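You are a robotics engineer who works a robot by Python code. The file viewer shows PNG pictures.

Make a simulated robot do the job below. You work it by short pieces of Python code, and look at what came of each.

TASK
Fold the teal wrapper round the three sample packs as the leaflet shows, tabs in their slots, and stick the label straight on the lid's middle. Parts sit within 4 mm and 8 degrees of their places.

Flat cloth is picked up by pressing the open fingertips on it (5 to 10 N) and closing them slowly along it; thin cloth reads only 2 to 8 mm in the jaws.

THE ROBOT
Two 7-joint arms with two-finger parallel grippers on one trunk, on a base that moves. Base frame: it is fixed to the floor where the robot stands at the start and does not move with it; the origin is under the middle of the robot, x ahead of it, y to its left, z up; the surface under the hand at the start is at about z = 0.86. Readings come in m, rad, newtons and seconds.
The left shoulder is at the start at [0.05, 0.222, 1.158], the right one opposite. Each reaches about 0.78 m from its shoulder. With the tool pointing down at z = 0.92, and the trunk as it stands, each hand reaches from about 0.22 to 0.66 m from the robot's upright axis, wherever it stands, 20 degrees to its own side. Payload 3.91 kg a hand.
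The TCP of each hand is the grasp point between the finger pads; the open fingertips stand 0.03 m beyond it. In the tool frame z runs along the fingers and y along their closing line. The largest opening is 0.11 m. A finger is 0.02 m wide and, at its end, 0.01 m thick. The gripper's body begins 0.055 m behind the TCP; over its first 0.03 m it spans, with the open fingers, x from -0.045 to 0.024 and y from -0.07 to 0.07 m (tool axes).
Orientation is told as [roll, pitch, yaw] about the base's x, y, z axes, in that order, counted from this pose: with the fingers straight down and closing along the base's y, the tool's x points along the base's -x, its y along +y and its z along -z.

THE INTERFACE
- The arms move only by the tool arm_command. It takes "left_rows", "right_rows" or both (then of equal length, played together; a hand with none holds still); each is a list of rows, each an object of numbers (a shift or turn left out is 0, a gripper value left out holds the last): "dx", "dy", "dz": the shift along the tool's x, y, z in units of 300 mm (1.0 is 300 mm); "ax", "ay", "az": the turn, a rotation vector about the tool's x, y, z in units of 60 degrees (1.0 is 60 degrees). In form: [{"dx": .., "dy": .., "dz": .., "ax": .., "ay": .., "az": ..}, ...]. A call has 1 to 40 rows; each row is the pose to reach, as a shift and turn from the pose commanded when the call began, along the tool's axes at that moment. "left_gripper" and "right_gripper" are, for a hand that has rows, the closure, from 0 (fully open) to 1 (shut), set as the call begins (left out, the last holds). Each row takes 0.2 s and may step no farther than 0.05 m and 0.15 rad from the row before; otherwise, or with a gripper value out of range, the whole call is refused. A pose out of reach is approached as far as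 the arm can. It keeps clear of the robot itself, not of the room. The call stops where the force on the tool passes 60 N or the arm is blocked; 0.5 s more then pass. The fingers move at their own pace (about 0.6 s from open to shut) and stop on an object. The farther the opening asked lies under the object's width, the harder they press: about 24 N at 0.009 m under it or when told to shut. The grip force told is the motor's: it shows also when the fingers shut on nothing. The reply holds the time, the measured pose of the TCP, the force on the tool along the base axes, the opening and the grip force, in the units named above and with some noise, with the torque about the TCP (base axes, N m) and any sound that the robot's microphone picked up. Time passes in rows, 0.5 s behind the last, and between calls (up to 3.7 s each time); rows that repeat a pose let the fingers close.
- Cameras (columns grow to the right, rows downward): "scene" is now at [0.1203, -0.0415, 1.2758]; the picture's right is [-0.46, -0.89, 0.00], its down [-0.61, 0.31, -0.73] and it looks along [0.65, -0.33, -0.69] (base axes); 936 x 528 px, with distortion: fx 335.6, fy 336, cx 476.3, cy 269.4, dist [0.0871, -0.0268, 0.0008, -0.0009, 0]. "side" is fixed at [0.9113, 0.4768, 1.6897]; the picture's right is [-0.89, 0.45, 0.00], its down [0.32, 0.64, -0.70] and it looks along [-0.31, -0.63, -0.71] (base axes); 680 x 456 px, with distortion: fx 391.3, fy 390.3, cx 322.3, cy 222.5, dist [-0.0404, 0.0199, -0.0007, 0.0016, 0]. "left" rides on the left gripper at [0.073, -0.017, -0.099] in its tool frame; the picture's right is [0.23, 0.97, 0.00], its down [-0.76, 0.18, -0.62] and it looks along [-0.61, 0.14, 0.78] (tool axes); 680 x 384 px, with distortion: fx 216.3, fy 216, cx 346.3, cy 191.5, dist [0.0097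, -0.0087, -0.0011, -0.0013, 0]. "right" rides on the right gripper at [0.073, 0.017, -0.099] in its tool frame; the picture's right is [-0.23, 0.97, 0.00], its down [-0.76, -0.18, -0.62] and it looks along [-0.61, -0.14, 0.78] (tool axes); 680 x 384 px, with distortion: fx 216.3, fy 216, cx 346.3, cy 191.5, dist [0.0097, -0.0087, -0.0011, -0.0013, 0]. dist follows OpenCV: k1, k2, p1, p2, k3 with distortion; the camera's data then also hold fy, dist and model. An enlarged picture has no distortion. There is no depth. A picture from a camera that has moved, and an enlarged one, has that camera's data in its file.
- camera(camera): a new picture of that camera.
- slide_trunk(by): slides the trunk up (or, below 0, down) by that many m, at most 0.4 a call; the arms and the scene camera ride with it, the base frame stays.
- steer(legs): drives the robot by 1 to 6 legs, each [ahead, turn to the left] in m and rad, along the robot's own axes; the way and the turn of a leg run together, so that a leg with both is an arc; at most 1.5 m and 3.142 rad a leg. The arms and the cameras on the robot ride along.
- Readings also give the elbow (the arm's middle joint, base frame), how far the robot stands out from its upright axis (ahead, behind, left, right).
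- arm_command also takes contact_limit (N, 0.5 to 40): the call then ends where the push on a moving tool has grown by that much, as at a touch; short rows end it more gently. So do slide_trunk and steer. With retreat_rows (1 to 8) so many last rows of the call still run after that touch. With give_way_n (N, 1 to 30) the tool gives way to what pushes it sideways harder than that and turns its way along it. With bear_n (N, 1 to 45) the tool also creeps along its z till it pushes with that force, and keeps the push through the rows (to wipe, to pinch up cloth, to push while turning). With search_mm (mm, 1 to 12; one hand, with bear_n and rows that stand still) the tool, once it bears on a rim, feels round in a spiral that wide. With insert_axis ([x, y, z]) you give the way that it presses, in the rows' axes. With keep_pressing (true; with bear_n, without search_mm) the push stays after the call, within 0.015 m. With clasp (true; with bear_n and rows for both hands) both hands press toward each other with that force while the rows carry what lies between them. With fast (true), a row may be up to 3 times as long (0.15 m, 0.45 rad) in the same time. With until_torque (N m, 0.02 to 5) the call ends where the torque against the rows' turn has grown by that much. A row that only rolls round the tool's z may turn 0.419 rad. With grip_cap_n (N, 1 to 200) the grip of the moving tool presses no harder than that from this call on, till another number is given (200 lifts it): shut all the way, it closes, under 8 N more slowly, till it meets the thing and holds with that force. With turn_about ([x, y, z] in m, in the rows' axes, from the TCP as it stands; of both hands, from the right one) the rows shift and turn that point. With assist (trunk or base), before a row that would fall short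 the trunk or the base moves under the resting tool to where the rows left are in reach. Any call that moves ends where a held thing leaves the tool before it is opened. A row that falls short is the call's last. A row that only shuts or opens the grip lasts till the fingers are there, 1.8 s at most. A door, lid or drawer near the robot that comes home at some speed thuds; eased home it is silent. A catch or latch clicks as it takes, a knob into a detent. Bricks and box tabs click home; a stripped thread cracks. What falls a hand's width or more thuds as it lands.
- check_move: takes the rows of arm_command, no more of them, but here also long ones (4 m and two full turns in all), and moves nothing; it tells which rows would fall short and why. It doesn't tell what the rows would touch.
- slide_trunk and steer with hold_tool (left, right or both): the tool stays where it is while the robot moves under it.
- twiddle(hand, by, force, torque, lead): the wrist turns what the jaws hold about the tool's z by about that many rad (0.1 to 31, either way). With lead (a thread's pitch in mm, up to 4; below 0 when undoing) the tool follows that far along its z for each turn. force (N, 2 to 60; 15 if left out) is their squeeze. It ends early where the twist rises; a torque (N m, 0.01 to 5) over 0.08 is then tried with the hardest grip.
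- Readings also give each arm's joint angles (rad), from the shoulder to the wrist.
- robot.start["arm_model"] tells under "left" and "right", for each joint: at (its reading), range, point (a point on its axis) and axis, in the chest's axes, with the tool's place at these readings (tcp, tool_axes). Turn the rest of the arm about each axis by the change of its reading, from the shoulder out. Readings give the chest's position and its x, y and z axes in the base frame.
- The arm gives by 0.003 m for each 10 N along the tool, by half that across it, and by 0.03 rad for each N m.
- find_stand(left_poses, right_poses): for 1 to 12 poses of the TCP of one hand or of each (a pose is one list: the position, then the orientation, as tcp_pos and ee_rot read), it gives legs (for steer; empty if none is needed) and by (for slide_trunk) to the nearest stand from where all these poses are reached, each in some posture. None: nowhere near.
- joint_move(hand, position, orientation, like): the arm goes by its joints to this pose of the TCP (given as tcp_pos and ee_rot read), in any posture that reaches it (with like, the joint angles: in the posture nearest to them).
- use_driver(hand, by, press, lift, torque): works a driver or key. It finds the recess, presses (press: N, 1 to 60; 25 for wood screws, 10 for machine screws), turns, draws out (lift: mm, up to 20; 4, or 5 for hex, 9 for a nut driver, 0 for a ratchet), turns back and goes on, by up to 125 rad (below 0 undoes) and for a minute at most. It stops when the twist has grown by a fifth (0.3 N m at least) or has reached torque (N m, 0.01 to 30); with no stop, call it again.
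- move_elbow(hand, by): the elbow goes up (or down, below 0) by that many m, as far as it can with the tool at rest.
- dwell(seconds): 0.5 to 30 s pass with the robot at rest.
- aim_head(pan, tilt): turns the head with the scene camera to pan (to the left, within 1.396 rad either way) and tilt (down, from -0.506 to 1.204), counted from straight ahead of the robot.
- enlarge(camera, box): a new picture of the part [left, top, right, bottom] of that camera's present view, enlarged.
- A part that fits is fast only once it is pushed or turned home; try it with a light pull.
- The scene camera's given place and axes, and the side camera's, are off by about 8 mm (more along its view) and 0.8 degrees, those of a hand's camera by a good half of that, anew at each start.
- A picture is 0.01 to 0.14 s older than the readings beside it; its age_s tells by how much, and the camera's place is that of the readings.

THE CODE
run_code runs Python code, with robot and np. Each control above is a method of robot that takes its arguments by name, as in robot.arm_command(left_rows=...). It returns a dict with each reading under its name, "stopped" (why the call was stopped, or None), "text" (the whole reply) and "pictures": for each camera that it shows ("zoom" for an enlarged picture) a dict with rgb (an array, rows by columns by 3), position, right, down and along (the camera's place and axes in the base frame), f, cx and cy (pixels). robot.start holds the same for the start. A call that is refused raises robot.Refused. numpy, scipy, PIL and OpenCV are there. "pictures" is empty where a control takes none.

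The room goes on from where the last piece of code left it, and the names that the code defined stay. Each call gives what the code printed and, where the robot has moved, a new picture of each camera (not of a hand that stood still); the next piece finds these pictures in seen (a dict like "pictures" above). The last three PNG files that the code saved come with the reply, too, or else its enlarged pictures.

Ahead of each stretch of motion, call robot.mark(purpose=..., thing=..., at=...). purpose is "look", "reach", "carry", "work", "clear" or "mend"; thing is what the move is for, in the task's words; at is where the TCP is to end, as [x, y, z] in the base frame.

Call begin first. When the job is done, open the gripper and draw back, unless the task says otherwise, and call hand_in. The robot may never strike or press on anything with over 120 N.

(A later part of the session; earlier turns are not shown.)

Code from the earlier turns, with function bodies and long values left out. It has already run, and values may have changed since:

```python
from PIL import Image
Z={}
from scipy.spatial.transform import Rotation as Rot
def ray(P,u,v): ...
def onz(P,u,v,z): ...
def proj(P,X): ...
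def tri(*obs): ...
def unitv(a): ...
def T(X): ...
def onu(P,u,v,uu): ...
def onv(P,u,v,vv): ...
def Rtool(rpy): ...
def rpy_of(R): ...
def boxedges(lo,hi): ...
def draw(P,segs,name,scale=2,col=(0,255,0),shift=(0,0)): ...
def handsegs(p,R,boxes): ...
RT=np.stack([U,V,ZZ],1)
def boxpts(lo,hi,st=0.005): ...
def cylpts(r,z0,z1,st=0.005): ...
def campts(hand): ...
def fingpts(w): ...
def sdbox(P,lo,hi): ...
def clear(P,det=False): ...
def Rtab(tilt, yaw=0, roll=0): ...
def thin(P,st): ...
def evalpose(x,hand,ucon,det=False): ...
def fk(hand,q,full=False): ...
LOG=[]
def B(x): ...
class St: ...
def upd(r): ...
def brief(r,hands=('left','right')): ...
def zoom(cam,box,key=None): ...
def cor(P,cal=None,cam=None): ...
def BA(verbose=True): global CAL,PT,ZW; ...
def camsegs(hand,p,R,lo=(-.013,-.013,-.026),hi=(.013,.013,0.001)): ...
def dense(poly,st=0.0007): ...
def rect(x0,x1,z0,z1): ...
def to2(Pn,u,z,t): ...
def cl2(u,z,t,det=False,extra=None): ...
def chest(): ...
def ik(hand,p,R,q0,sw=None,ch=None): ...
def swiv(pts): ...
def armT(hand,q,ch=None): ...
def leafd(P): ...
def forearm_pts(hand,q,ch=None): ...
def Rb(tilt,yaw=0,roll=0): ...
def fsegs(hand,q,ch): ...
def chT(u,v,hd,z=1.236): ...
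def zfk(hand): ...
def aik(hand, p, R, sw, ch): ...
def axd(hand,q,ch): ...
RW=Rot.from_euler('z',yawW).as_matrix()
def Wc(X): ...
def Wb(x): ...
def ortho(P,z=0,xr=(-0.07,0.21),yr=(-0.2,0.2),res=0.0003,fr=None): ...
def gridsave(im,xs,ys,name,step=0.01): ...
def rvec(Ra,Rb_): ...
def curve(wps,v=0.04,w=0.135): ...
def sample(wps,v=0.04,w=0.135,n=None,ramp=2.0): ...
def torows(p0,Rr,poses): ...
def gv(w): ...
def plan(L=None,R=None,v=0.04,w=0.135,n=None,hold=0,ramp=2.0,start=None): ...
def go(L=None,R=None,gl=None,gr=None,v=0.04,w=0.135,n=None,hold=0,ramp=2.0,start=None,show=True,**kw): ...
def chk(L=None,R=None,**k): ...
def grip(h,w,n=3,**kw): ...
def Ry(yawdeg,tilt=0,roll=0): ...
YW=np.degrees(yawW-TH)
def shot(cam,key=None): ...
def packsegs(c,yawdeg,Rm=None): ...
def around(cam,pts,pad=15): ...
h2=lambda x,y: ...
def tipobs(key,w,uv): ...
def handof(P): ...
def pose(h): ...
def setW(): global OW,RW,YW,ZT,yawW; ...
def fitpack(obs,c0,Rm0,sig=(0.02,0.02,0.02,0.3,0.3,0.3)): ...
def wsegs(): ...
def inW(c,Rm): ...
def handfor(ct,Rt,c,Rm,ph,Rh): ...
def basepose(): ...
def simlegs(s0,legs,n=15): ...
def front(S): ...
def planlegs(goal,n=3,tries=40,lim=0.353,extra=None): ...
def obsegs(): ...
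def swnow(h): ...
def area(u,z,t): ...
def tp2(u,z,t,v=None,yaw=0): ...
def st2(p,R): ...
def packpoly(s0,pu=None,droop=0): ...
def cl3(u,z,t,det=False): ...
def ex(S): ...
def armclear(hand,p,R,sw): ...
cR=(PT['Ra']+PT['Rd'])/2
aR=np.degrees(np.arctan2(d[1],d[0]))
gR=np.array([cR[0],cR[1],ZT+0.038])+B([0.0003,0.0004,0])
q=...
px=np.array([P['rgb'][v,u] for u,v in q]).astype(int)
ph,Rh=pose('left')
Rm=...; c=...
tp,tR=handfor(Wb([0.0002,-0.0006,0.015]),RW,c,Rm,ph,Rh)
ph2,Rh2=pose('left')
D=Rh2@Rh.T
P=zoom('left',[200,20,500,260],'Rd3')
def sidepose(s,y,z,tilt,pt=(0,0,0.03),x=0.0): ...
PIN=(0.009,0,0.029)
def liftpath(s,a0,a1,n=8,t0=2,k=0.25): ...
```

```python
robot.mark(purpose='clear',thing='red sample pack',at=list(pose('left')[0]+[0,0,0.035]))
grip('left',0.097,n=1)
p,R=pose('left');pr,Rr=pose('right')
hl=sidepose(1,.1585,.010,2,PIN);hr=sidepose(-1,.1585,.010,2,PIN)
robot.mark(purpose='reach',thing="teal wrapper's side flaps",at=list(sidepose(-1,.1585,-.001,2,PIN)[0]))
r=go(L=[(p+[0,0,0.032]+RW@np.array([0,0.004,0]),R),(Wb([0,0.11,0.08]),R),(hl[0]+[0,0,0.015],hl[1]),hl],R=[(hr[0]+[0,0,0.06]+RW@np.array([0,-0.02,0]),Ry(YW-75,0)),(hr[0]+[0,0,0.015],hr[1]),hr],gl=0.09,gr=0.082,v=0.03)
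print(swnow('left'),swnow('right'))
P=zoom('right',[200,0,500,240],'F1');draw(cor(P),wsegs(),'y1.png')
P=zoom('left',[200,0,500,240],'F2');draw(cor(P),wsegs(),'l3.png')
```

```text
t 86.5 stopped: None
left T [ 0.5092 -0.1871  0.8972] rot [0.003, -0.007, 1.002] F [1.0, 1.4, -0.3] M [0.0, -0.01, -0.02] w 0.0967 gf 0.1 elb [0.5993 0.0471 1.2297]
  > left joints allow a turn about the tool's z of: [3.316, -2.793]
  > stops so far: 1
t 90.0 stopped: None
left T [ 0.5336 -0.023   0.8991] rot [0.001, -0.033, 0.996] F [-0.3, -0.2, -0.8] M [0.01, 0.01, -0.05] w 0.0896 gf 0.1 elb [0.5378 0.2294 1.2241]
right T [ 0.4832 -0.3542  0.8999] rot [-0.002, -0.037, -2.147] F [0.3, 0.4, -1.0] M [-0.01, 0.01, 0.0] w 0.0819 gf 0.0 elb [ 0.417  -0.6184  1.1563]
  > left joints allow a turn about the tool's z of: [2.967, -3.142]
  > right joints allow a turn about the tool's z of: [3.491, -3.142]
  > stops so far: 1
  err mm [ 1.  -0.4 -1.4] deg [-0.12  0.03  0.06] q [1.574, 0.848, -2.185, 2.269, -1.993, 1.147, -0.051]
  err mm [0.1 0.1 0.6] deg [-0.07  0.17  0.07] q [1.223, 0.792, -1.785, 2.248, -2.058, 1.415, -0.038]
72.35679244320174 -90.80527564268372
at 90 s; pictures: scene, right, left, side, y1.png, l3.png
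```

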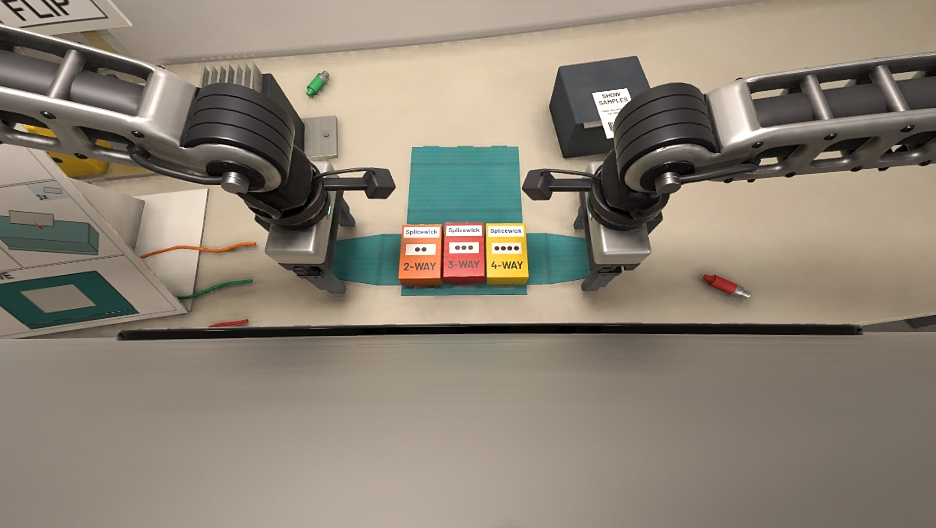

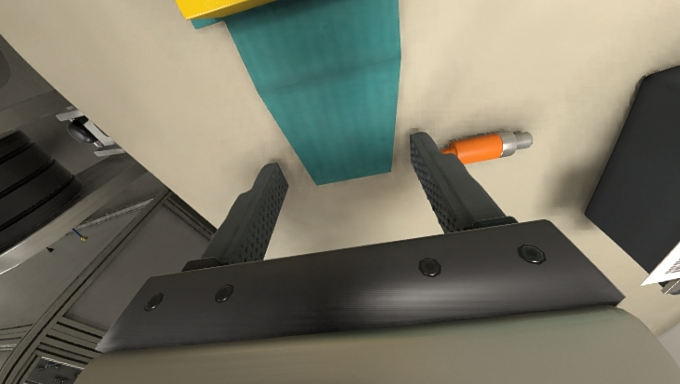

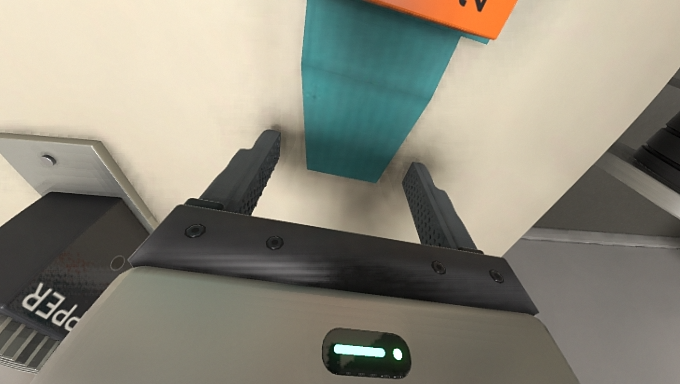

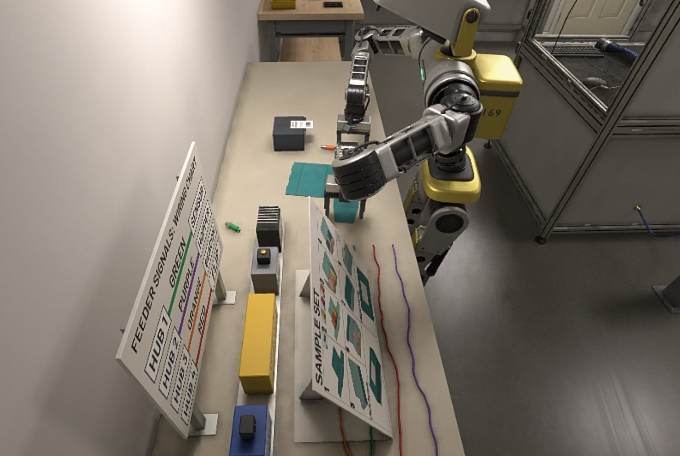

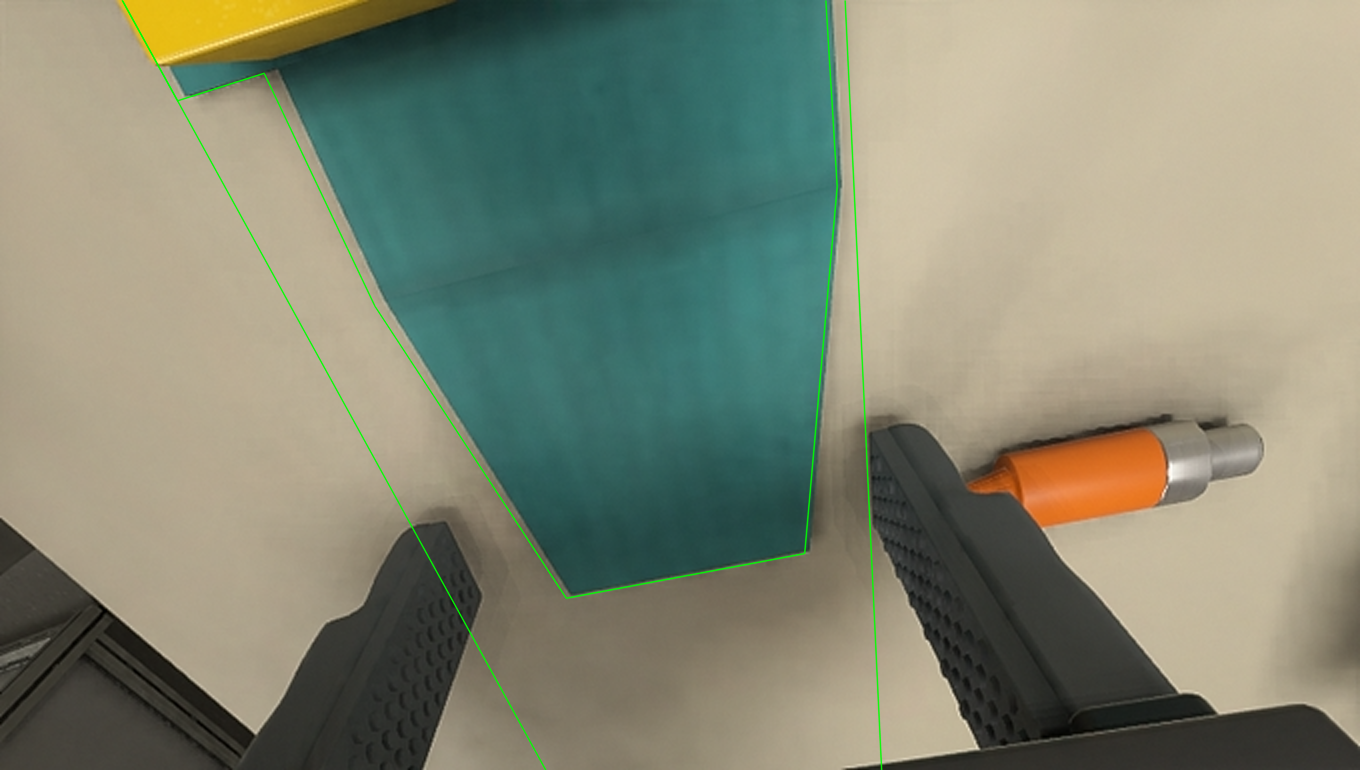

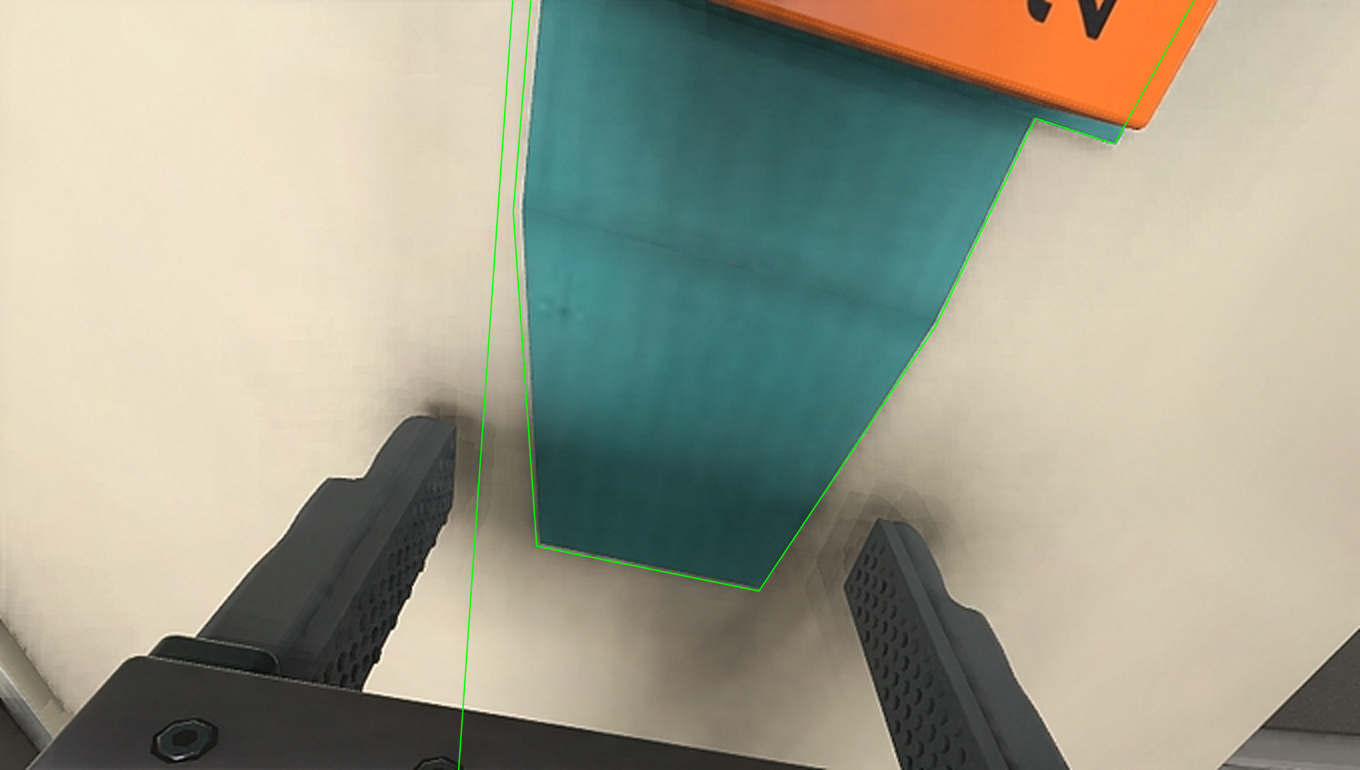

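```python
XO={1:-0.0004,-1:0.0011}
r=go(L=[sidepose(1,.1582,0.0005,2,PIN,XO[1])],R=[sidepose(-1,.1585,0.0005,2,PIN,XO[-1])],gl=0.076,gr=0.076,v=0.006,contact_limit=3)
r=upd(robot.arm_command(left_rows=[{}]*4,right_rows=[{}]*4,bear_n=2.5));brief(r)
for h in('left','right'):
    p,R=pose(h);print(h,Wc(p+R@np.array([.009,0.038,.03]))*1e3,Wc(p+R@np.array([.009,-0.038,.03]))*1e3,r.get(h+'_mean force'))
```

```text
t 91.2 stopped: None
left T [ 0.5329 -0.0236  0.8926] rot [0.003, -0.033, 0.996] F [-0.1, 0.0, -0.2] M [0.03, -0.04, 0.0] w 0.076 gf 0.0 elb [0.5379 0.2247 1.2175]
right T [ 0.4852 -0.3533  0.8903] rot [-0.002, -0.037, -2.147] F [-0.2, 0.0, 0.4] M [0.01, 0.0, -0.01] w 0.0761 gf 0.0 elb [ 0.4188 -0.6189  1.1495]
  > left joints allow a turn about the tool's z of: [3.142, -3.142]
  > right joints allow a turn about the tool's z of: [3.491, -3.316]
  > stops so far: 1
  err mm [-1.   0.3  1.5] deg [-0.1   0.15 -0.01] q [1.552, 0.838, -2.189, 2.257, -2.016, 1.138, -0.04]
  err mm [-3.  -0.3  0.6] deg [-0.13  0.2   0.06] q [1.204, 0.784, -1.796, 2.224, -2.082, 1.4, -0.044]
t 92.5 stopped: None
left T [ 0.5327 -0.024   0.8904] rot [0.001, -0.031, 0.996] F [-0.4, 0.2, 3.1] M [-0.04, -0.12, 0.03] w 0.0755 gf 0.0 elb [0.5401 0.2252 1.2202]
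right T [ 0.4853 -0.3534  0.8899] rot [0.0, -0.035, -2.147] F [0.5, -1.6, 2.0] M [-0.04, -0.02, 0.02] w 0.076 gf 0.1 elb [ 0.416  -0.6159  1.1471]
  > left joints allow a turn about the tool's z of: [3.142, -3.142]
  > right joints allow a turn about the tool's z of: [3.491, -3.316]
  > stops so far: 1
left [-38.6031 157.6673  -0.1655] [ 37.3968 157.7023  -0.198 ] [-0.27, -0.26, 1.34]
right [  37.4084 -158.4209   -0.5525] [ -38.5913 -158.3711   -0.3773] [-0.32, -0.21, 2.36]
at 93 s; pictures: scene, right, left, side
```

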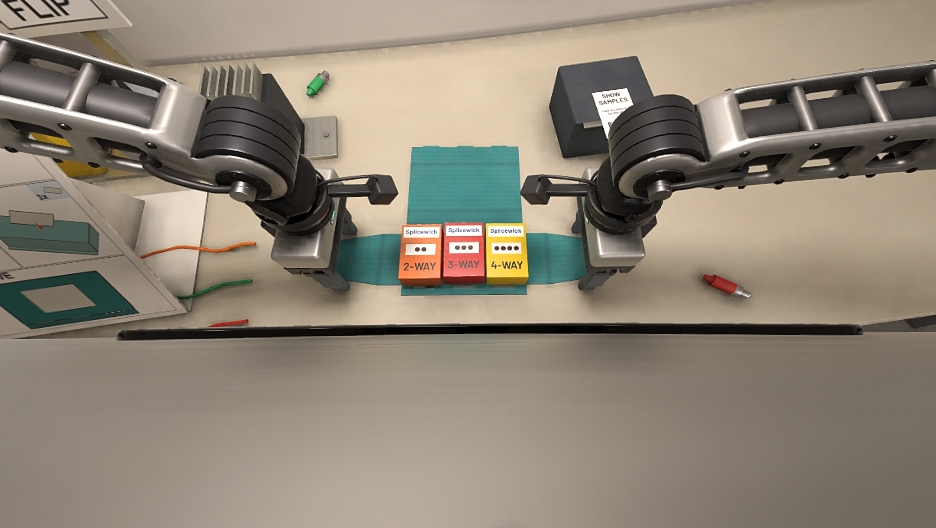

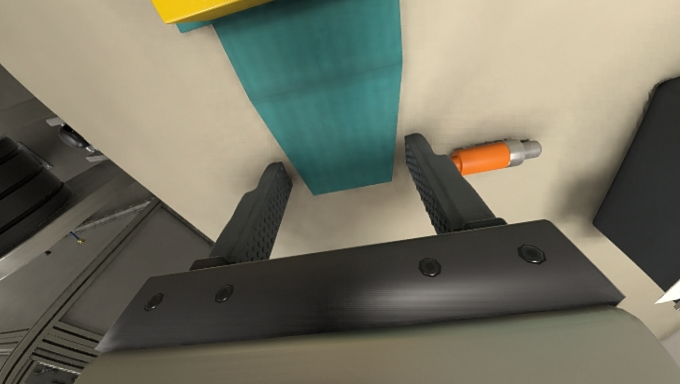

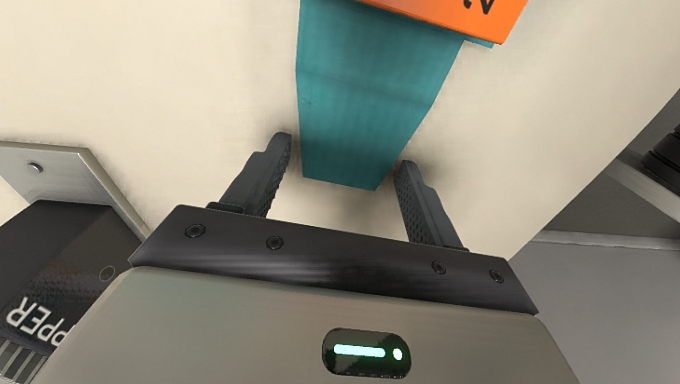

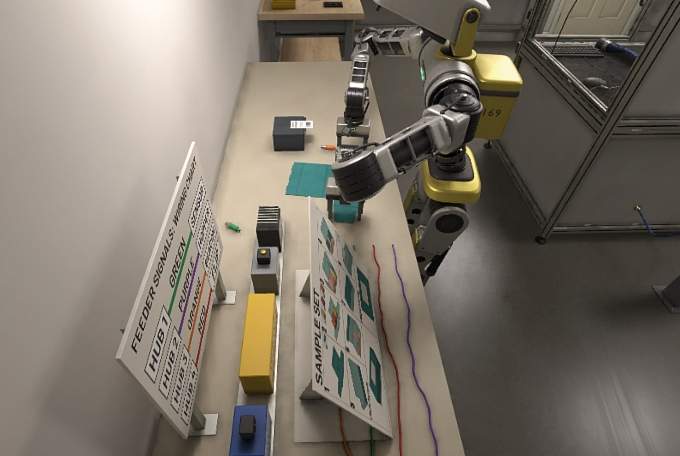

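```python
DZ=0.0017
def toolview(h,key,zt=0.028,xr=(-0.04,0.09),yr=(-0.06,0.06)):
    P=zoom(h,[190,0,510,240],key);p,R=handof(P)
    im,xs,ys=ortho(P,z=0,xr=xr,yr=yr,res=0.0002,fr=(p+R@np.array([0,0,zt])+[0,0,-DZ],Rot.from_euler('z',np.arctan2(R[1,0],R[0,0])).as_matrix()));gridsave(im,xs,ys,key+'.png',0.005)
toolview('right','tv1');toolview('left','tv2')
```

```text
at 93 s; pictures: tv1.png, tv2.png
```

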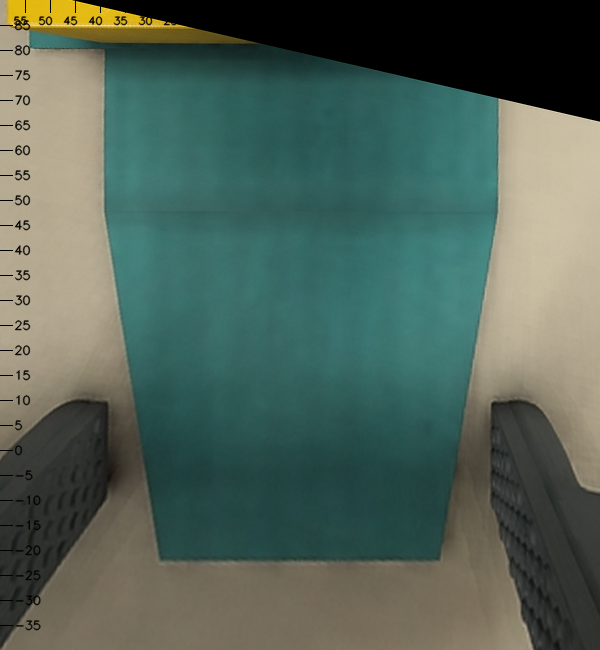

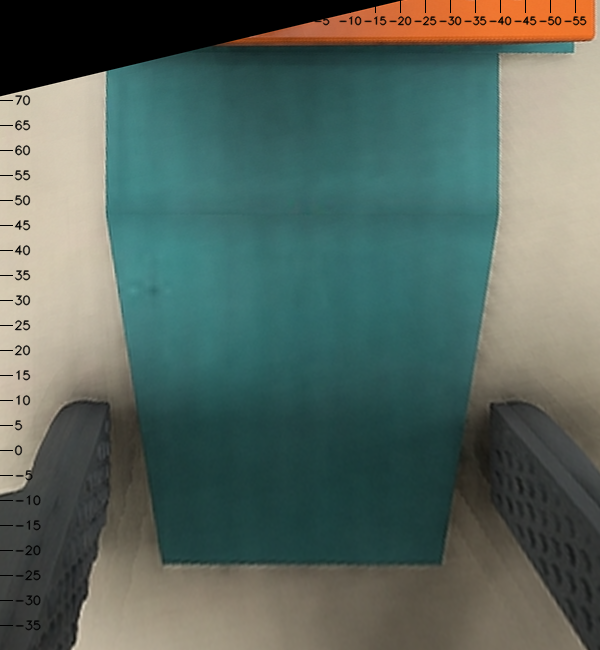

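```python
robot.mark(purpose='work',thing="teal wrapper's right side flap",at=list(liftpath(-1,0,40)[-1][0]))
r=upd(robot.arm_command(left_rows=[{}]*3,right_rows=[{}]*3,left_gripper=gv(0.05),right_gripper=gv(0.05),grip_cap_n=7));brief(r)
def liftfrom(h,s,a1,n=8,k=0.2):
    p,R=pose(h);pin=Wc(p+R@np.array(PIN));yh=s*pin[1]-0.0708;zh=pin[2];out=[]
    for a in np.linspace(0,a1,n+1)[1:]:
        b=a*(1+k);y=yh+0.0328*np.cos(np.radians(a))+0.038*np.cos(np.radians(b));z=zh+0.0328*np.sin(np.radians(a))+0.038*np.sin(np.radians(b))
        out.append(sidepose(s,y,z,2+a,PIN,pin[0]))
    return out
chk(R=liftfrom('right',-1,42),v=0.01,w=0.08)
```

```text
t 94.3 stopped: None
left T [ 0.5323 -0.024   0.8905] rot [0.0, -0.04, 0.993] F [0.0, -0.7, 3.0] M [-0.03, 0.04, 0.01] w 0.0653 gf 6.8 elb [0.5404 0.2236 1.2161]
right T [ 0.4849 -0.3534  0.8899] rot [-0.001, -0.032, -2.148] F [0.2, -0.4, 3.0] M [0.04, 0.02, -0.04] w 0.0652 gf 5.5 elb [ 0.416  -0.6159  1.1471]
  > left joints allow a turn about the tool's z of: [3.142, -3.142]
  > right joints allow a turn about the tool's z of: [3.491, -3.316]
  > stops so far: 1
every row is in reach
at 94 s; pictures: scene, right, left, side
```

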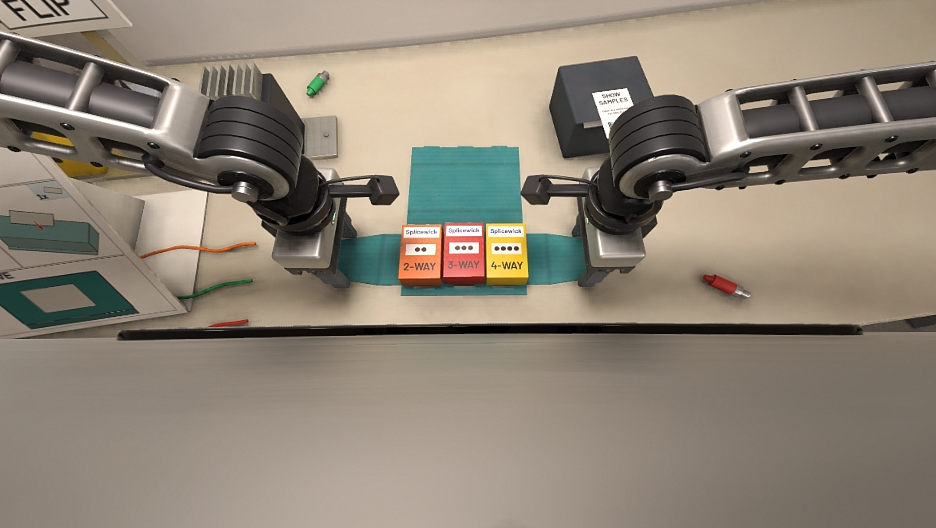

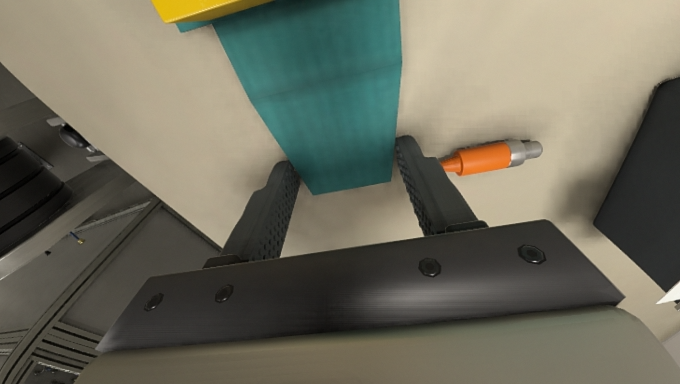

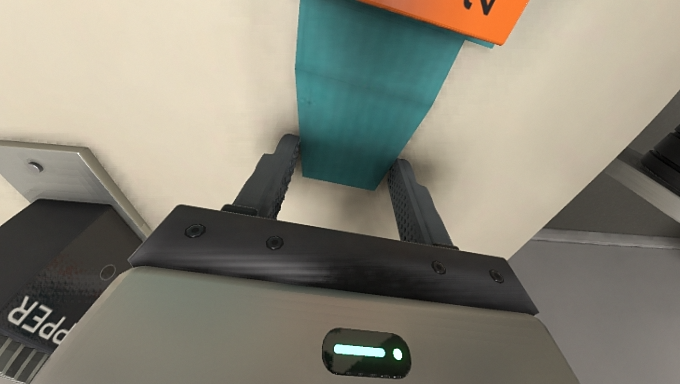

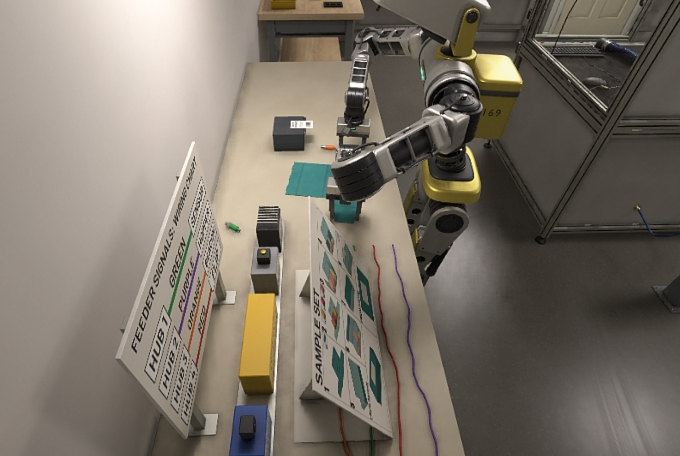

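```python
def liftfrom(h,s,a1,b1,t1,n=8):
    p,R=pose(h);pin=Wc(p+R@np.array(PIN));yh=s*pin[1]-0.0708;zh=pin[2];out=[]
    for f in np.linspace(0,1,n+1)[1:]:
        a=a1*f;b=b1*f;y=yh+0.0328*np.cos(np.radians(a))+0.038*np.cos(np.radians(b));z=zh+0.0328*np.sin(np.radians(a))+0.038*np.sin(np.radians(b))
        out.append(sidepose(s,y,z,2+t1*f,PIN,pin[0]))
    return out
r=go(R=liftfrom('right',-1,38,52,42),v=0.01,w=0.08)
print(r.get('right_mean force'))
zoom('side',[290,110,410,230],'S8');zoom('scene',[380,150,680,320],'C8')
```

```text
t 96.0 stopped: stopped in row 7 (right hand): the held thing left the tool; the commanded pose is now the measured one
right T [ 0.4853 -0.3416  0.9134] rot [0.007, -0.323, -2.142] F [-0.5, 0.1, -0.7] M [0.0, 0.04, 0.0] w 0.0541 gf 0.0 elb [ 0.4684 -0.5628  1.1504]
  > right joints allow a turn about the tool's z of: [2.967, -3.142]
  > stops so far: 1
  > stopped in row 7 (right hand): the held thing left the tool; the commanded pose is now the measured one
  err mm [ -4.3 -30.5 -25.7] deg [24.98 -3.92  0.5 ] q [1.267, 0.532, -1.808, 2.159, -1.979, 1.726, 0.122]
None
at 96 s; pictures: scene, right, side, 274_zoom.png, 275_zoom.png
```

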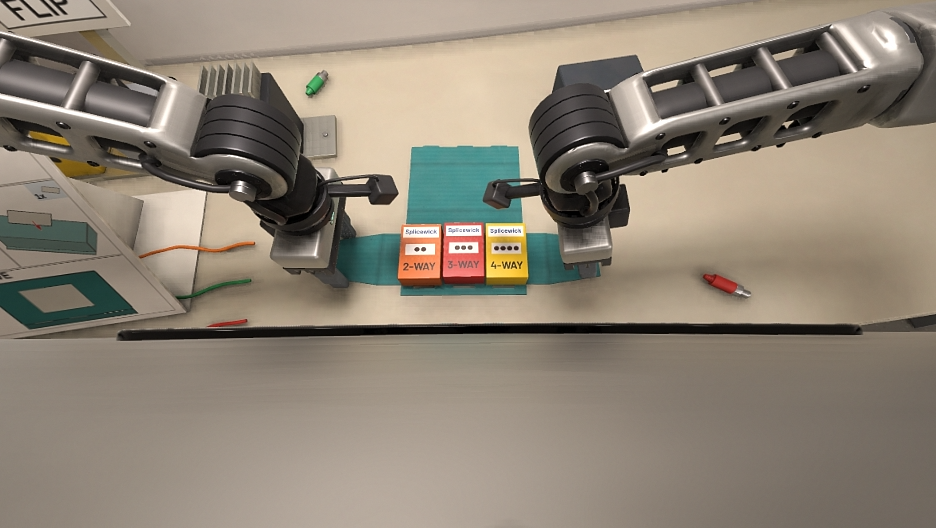

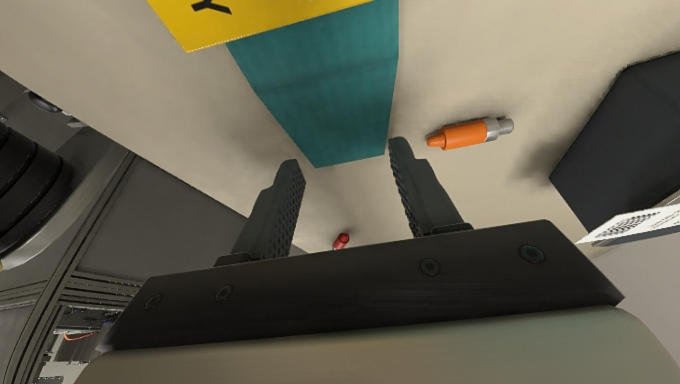

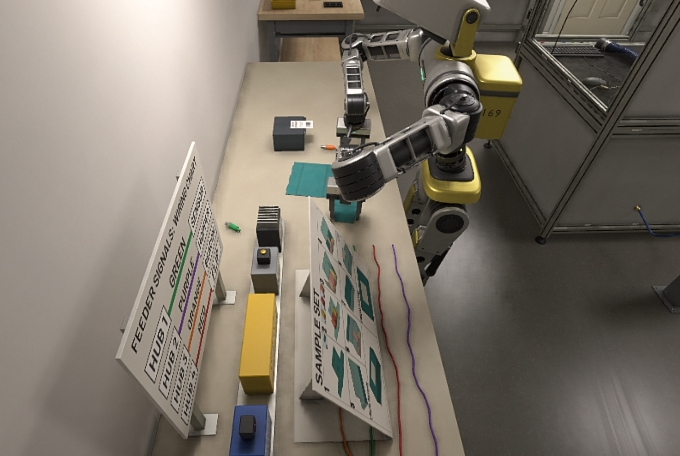

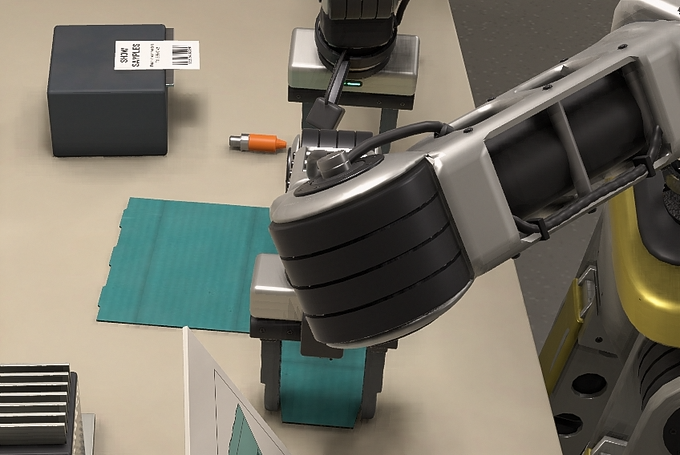

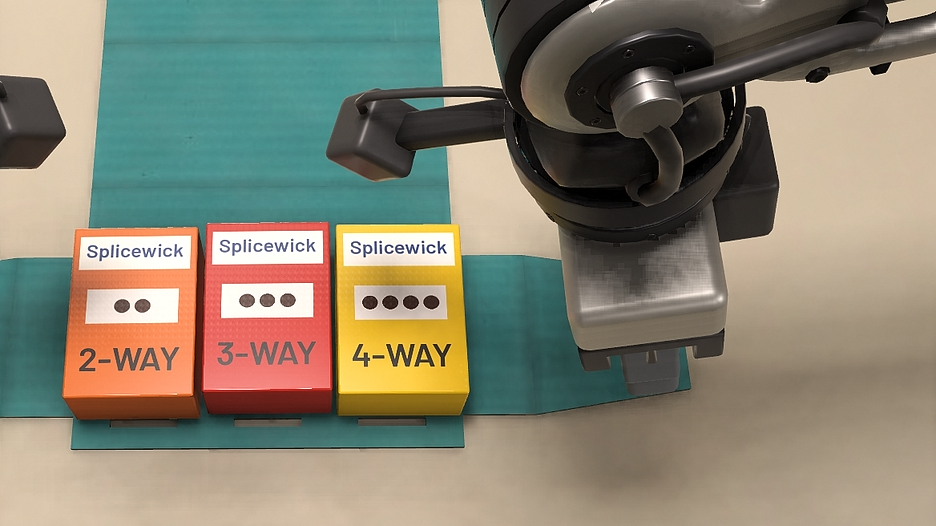

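```python
P=zoom('right',[210,20,450,200],'F3');draw(cor(P),wsegs(),'y1.png')
P=zoom('left',[255,110,325,185],'F4');P=zoom('left',[360,135,440,205],'F5')
Image.fromarray(np.vstack([Z['F4']['rgb'],Z['F5']['rgb']])).save('l3.png')
print(LOG[-1]['text'])
```

```text
clock: 96.0
left_tcp_pos: [0.4727, -0.2457, 0.8908]
left_ee_rot: [0.0, -0.04, 0.993]
left_wrist_force: [-1.0, -0.1, 1.1]
left_wrist_torque: [0.01, 0.05, 0.01]
left_gripper_width: 0.0655
left_gripper_force: 6.6
left_joint angles: [1.55, 0.834, -2.19, 2.258, -2.019, 1.145, -0.035]
left_elbow: [0.5835, -0.0239, 1.2162]
right_tcp_pos: [0.2959, -0.5145, 0.9134]
right_ee_rot: [0.007, -0.323, -2.142]
right_wrist_force: [-0.5, 0.1, -0.7]
right_wrist_torque: [0.0, 0.04, 0.0]
right_gripper_width: 0.0541
right_gripper_force: 0.0
right_joint angles: [1.267, 0.532, -1.808, 2.159, -1.979, 1.726, 0.122]
right_elbow: [0.1872, -0.7079, 1.1504]
right joints allow a turn about the tool's z of: [2.967, -3.142]
trunk travel left (down, up): [-0.477, 0.006]
robot x, y, heading: [0.1327, -0.2488, -0.58]
stands out: [0.368, 0.293, 0.501, 0.419]
chest position: [0.1288, -0.2445, 1.2328]
chest axes: [[0.839, -0.5442, 0.0002], [0.5442, 0.839, 0.0006], [-0.0005, -0.0004, 1.0]]
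head pan, tilt: [-0.002, 1.182]
stops so far: 1
stopped in row 7 (right hand): the held thing left the tool; the commanded pose is now the measured one
at 96 s; pictures: y1.png, l3.png
```

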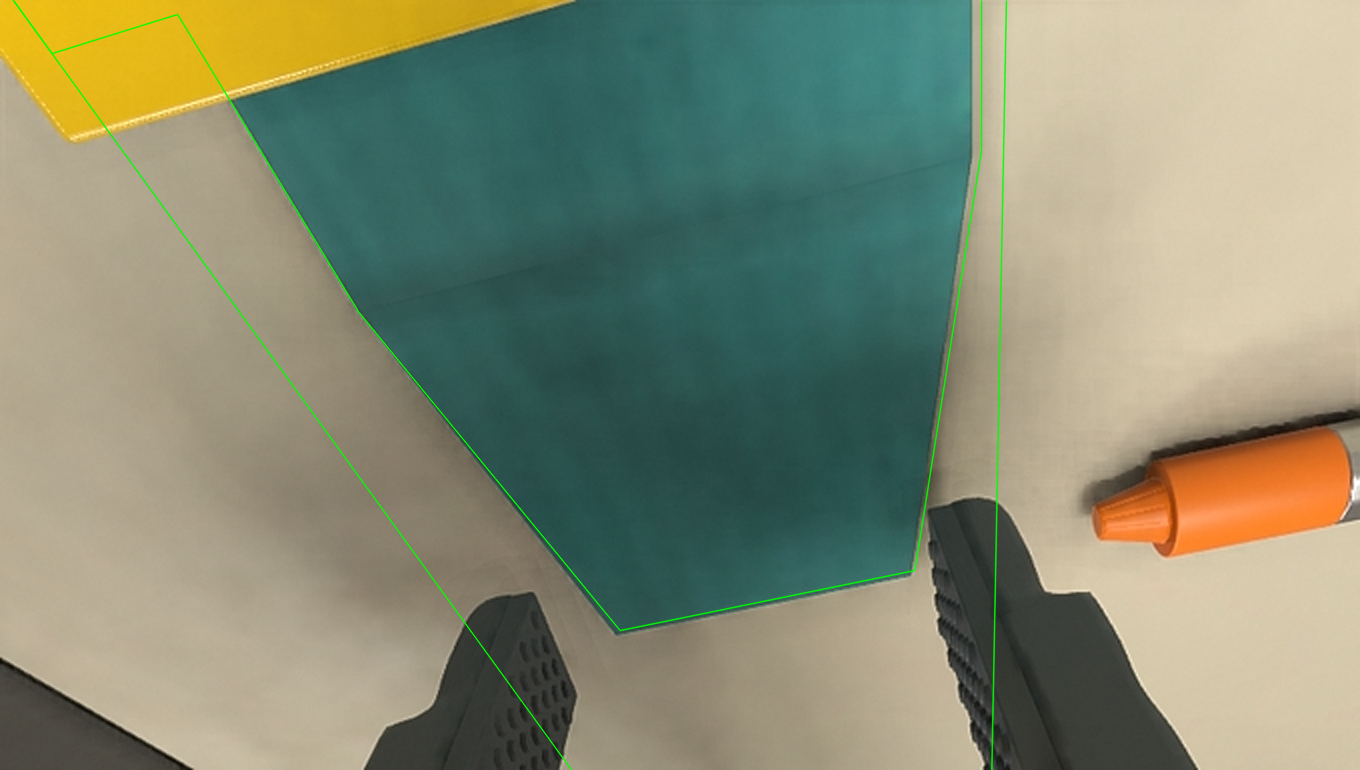

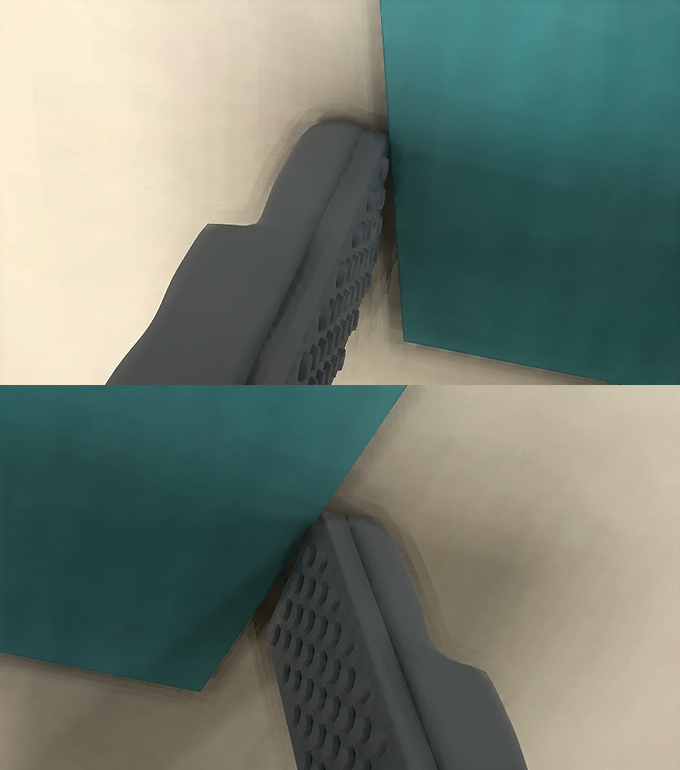

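```python
robot.mark(purpose='work',thing="teal wrapper's left side flap",at=list(liftpath(1,0,40)[-1][0]))
pL0=pose('left');p,R=pL0
r=go(L=[(p+[0,0,0.0055],R)],v=0.002,hold=3);print(r.get('left_mean force'))
P=zoom('left',[255,110,325,185],'F6');P=zoom('left',[360,135,440,205],'F7')
Image.fromarray(np.vstack([np.hstack([Z['F4']['rgb'],Z['F6']['rgb']]),np.hstack([Z['F5']['rgb'],Z['F7']['rgb']])])).save('l3.png')
P=zoom('side',[320,185,375,232],'S9');Image.fromarray(P['rgb']).save('s5.png')
```

```text
t 97.8 stopped: None
left T [ 0.5333 -0.0225  0.894 ] rot [0.0, -0.04, 0.993] F [0.9, 0.3, 0.0] M [-0.01, 0.0, 0.0] w 0.0654 gf 5.5 elb [0.5399 0.2239 1.2195]
  > left joints allow a turn about the tool's z of: [3.142, -3.142]
  > stops so far: 1
  err mm [ 2.2  1.5 -0.5] deg [ 0.08 -0.1   0.  ] q [1.562, 0.84, -2.183, 2.267, -2.007, 1.154, -0.038]
[-0.02, -0.12, 0.01]
at 98 s; pictures: scene, right, left, side, l3.png, s5.png
```

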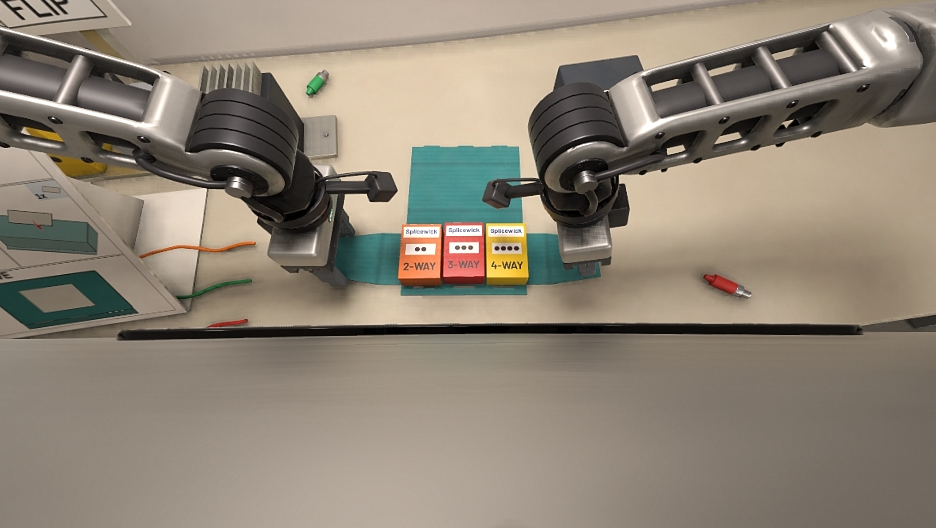

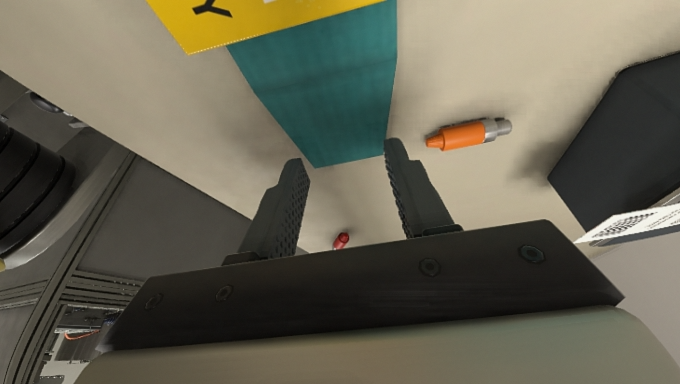

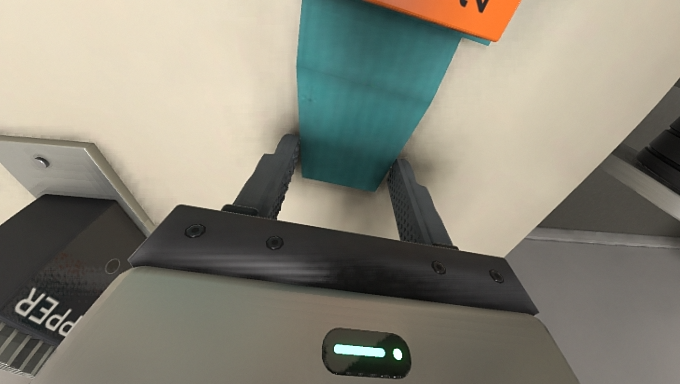

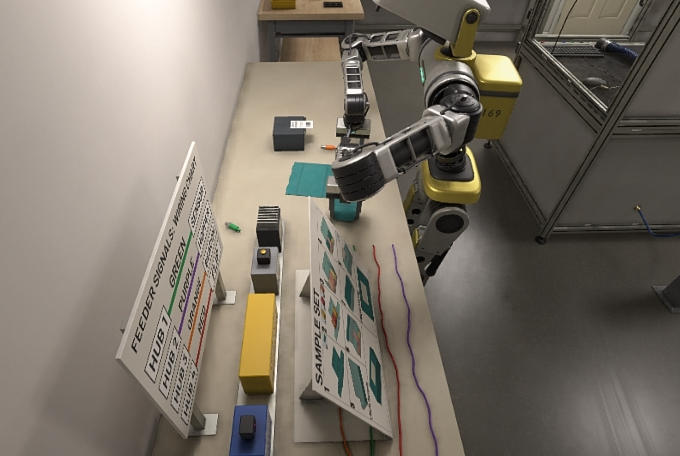

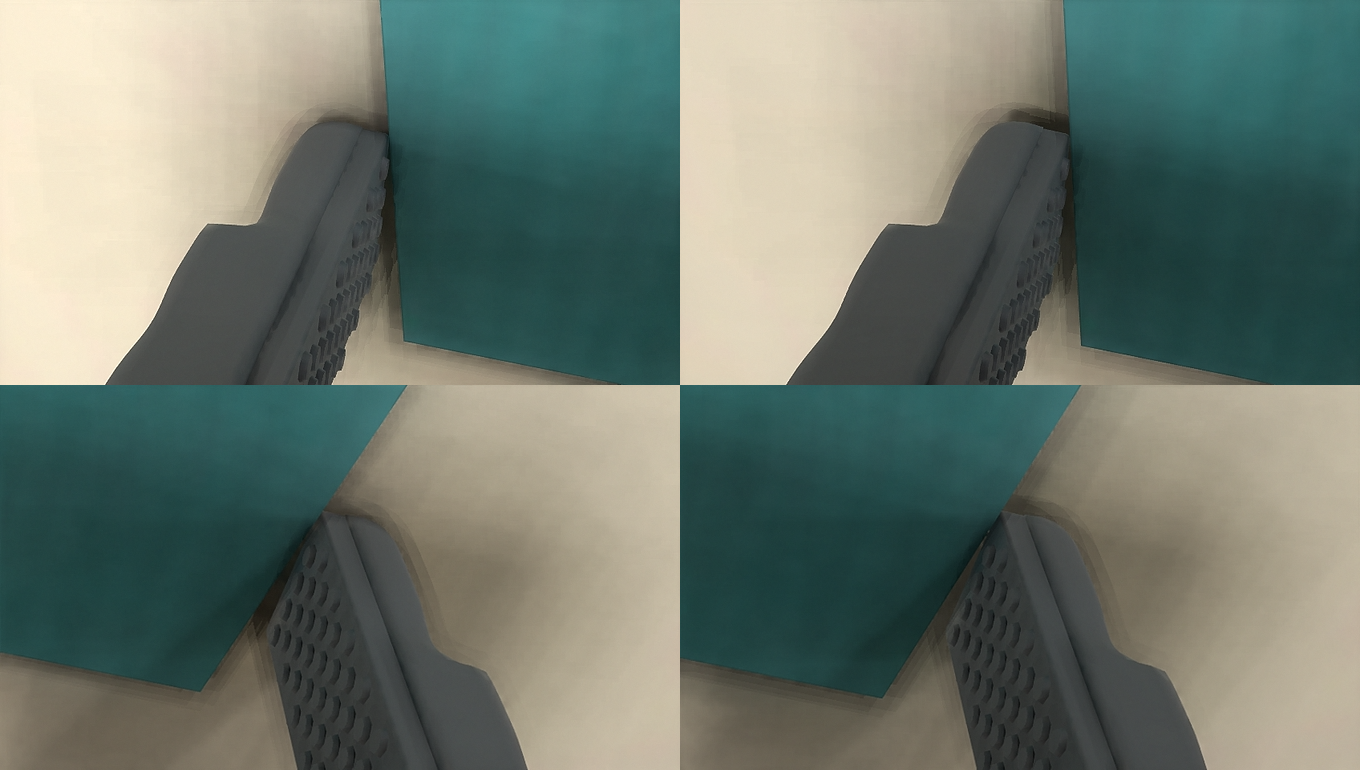

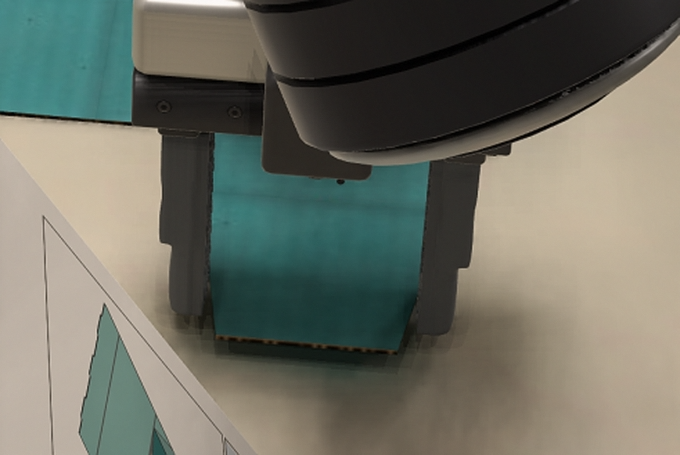

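```python
def liftabs(s,pin0,a0,a1,kb,kt,n=8,r2=0.038):
    yh=s*pin0[1]-0.0328-r2;zh=pin0[2];out=[]
    for a in np.linspace(a0,a1,n+1)[1:]:
        b=a*kb;y=yh+0.0328*np.cos(np.radians(a))+r2*np.cos(np.radians(b));z=zh+0.0328*np.sin(np.radians(a))+r2*np.sin(np.radians(b))
        out.append(sidepose(s,y,z,2+a*kt,PIN,pin0[0]))
    return out
p,R=pose('left');pinL=Wc(p+R@np.array(PIN));print(pinL);pinL[2]-=0.004
hr=sidepose(-1,.1585,.008,2,PIN,0.0)
wl=liftabs(1,pinL,3,38,1.35,1.1)
a=plan(L=wl,v=0.008,w=0.06);n=len(a['left_rows']);b=plan(R=[hr],n=n//2,hold=n-n//2)
print(n,robot.check_move(**a,**b)['text'])
r=upd(robot.arm_command(**a,**b,right_gripper=gv(0.078)));brief(r)
zoom('side',[290,130,400,232],'S8');zoom('scene',[300,150,600,320],'C8')
```

```text
[-0.0006  0.1589  0.0048]
15 every row is in reach
t 99.7 stopped: stopped in row 8 (left hand): the held thing left the tool; the commanded pose is now the measured one
left T [ 0.53   -0.0361  0.9151] rot [-0.004, -0.325, 0.993] F [-0.2, 0.0, -0.5] M [-0.01, 0.01, -0.02] w 0.0537 gf 0.0 elb [0.578  0.155  1.2254]
right T [ 0.4851 -0.3501  0.8984] rot [0.008, -0.055, -2.147] F [0.7, 0.9, 0.2] M [-0.04, 0.02, -0.02] w 0.0777 gf 0.2 elb [ 0.4197 -0.6158  1.152 ]
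  > left joints allow a turn about the tool's z of: [3.142, -2.967]
  > right joints allow a turn about the tool's z of: [3.491, -3.316]
  > stops so far: 1
  > stopped in row 8 (left hand): the held thing left the tool; the commanded pose is now the measured one
at 100 s; pictures: scene, right, left, side, 299_zoom.png, 300_zoom.png
```

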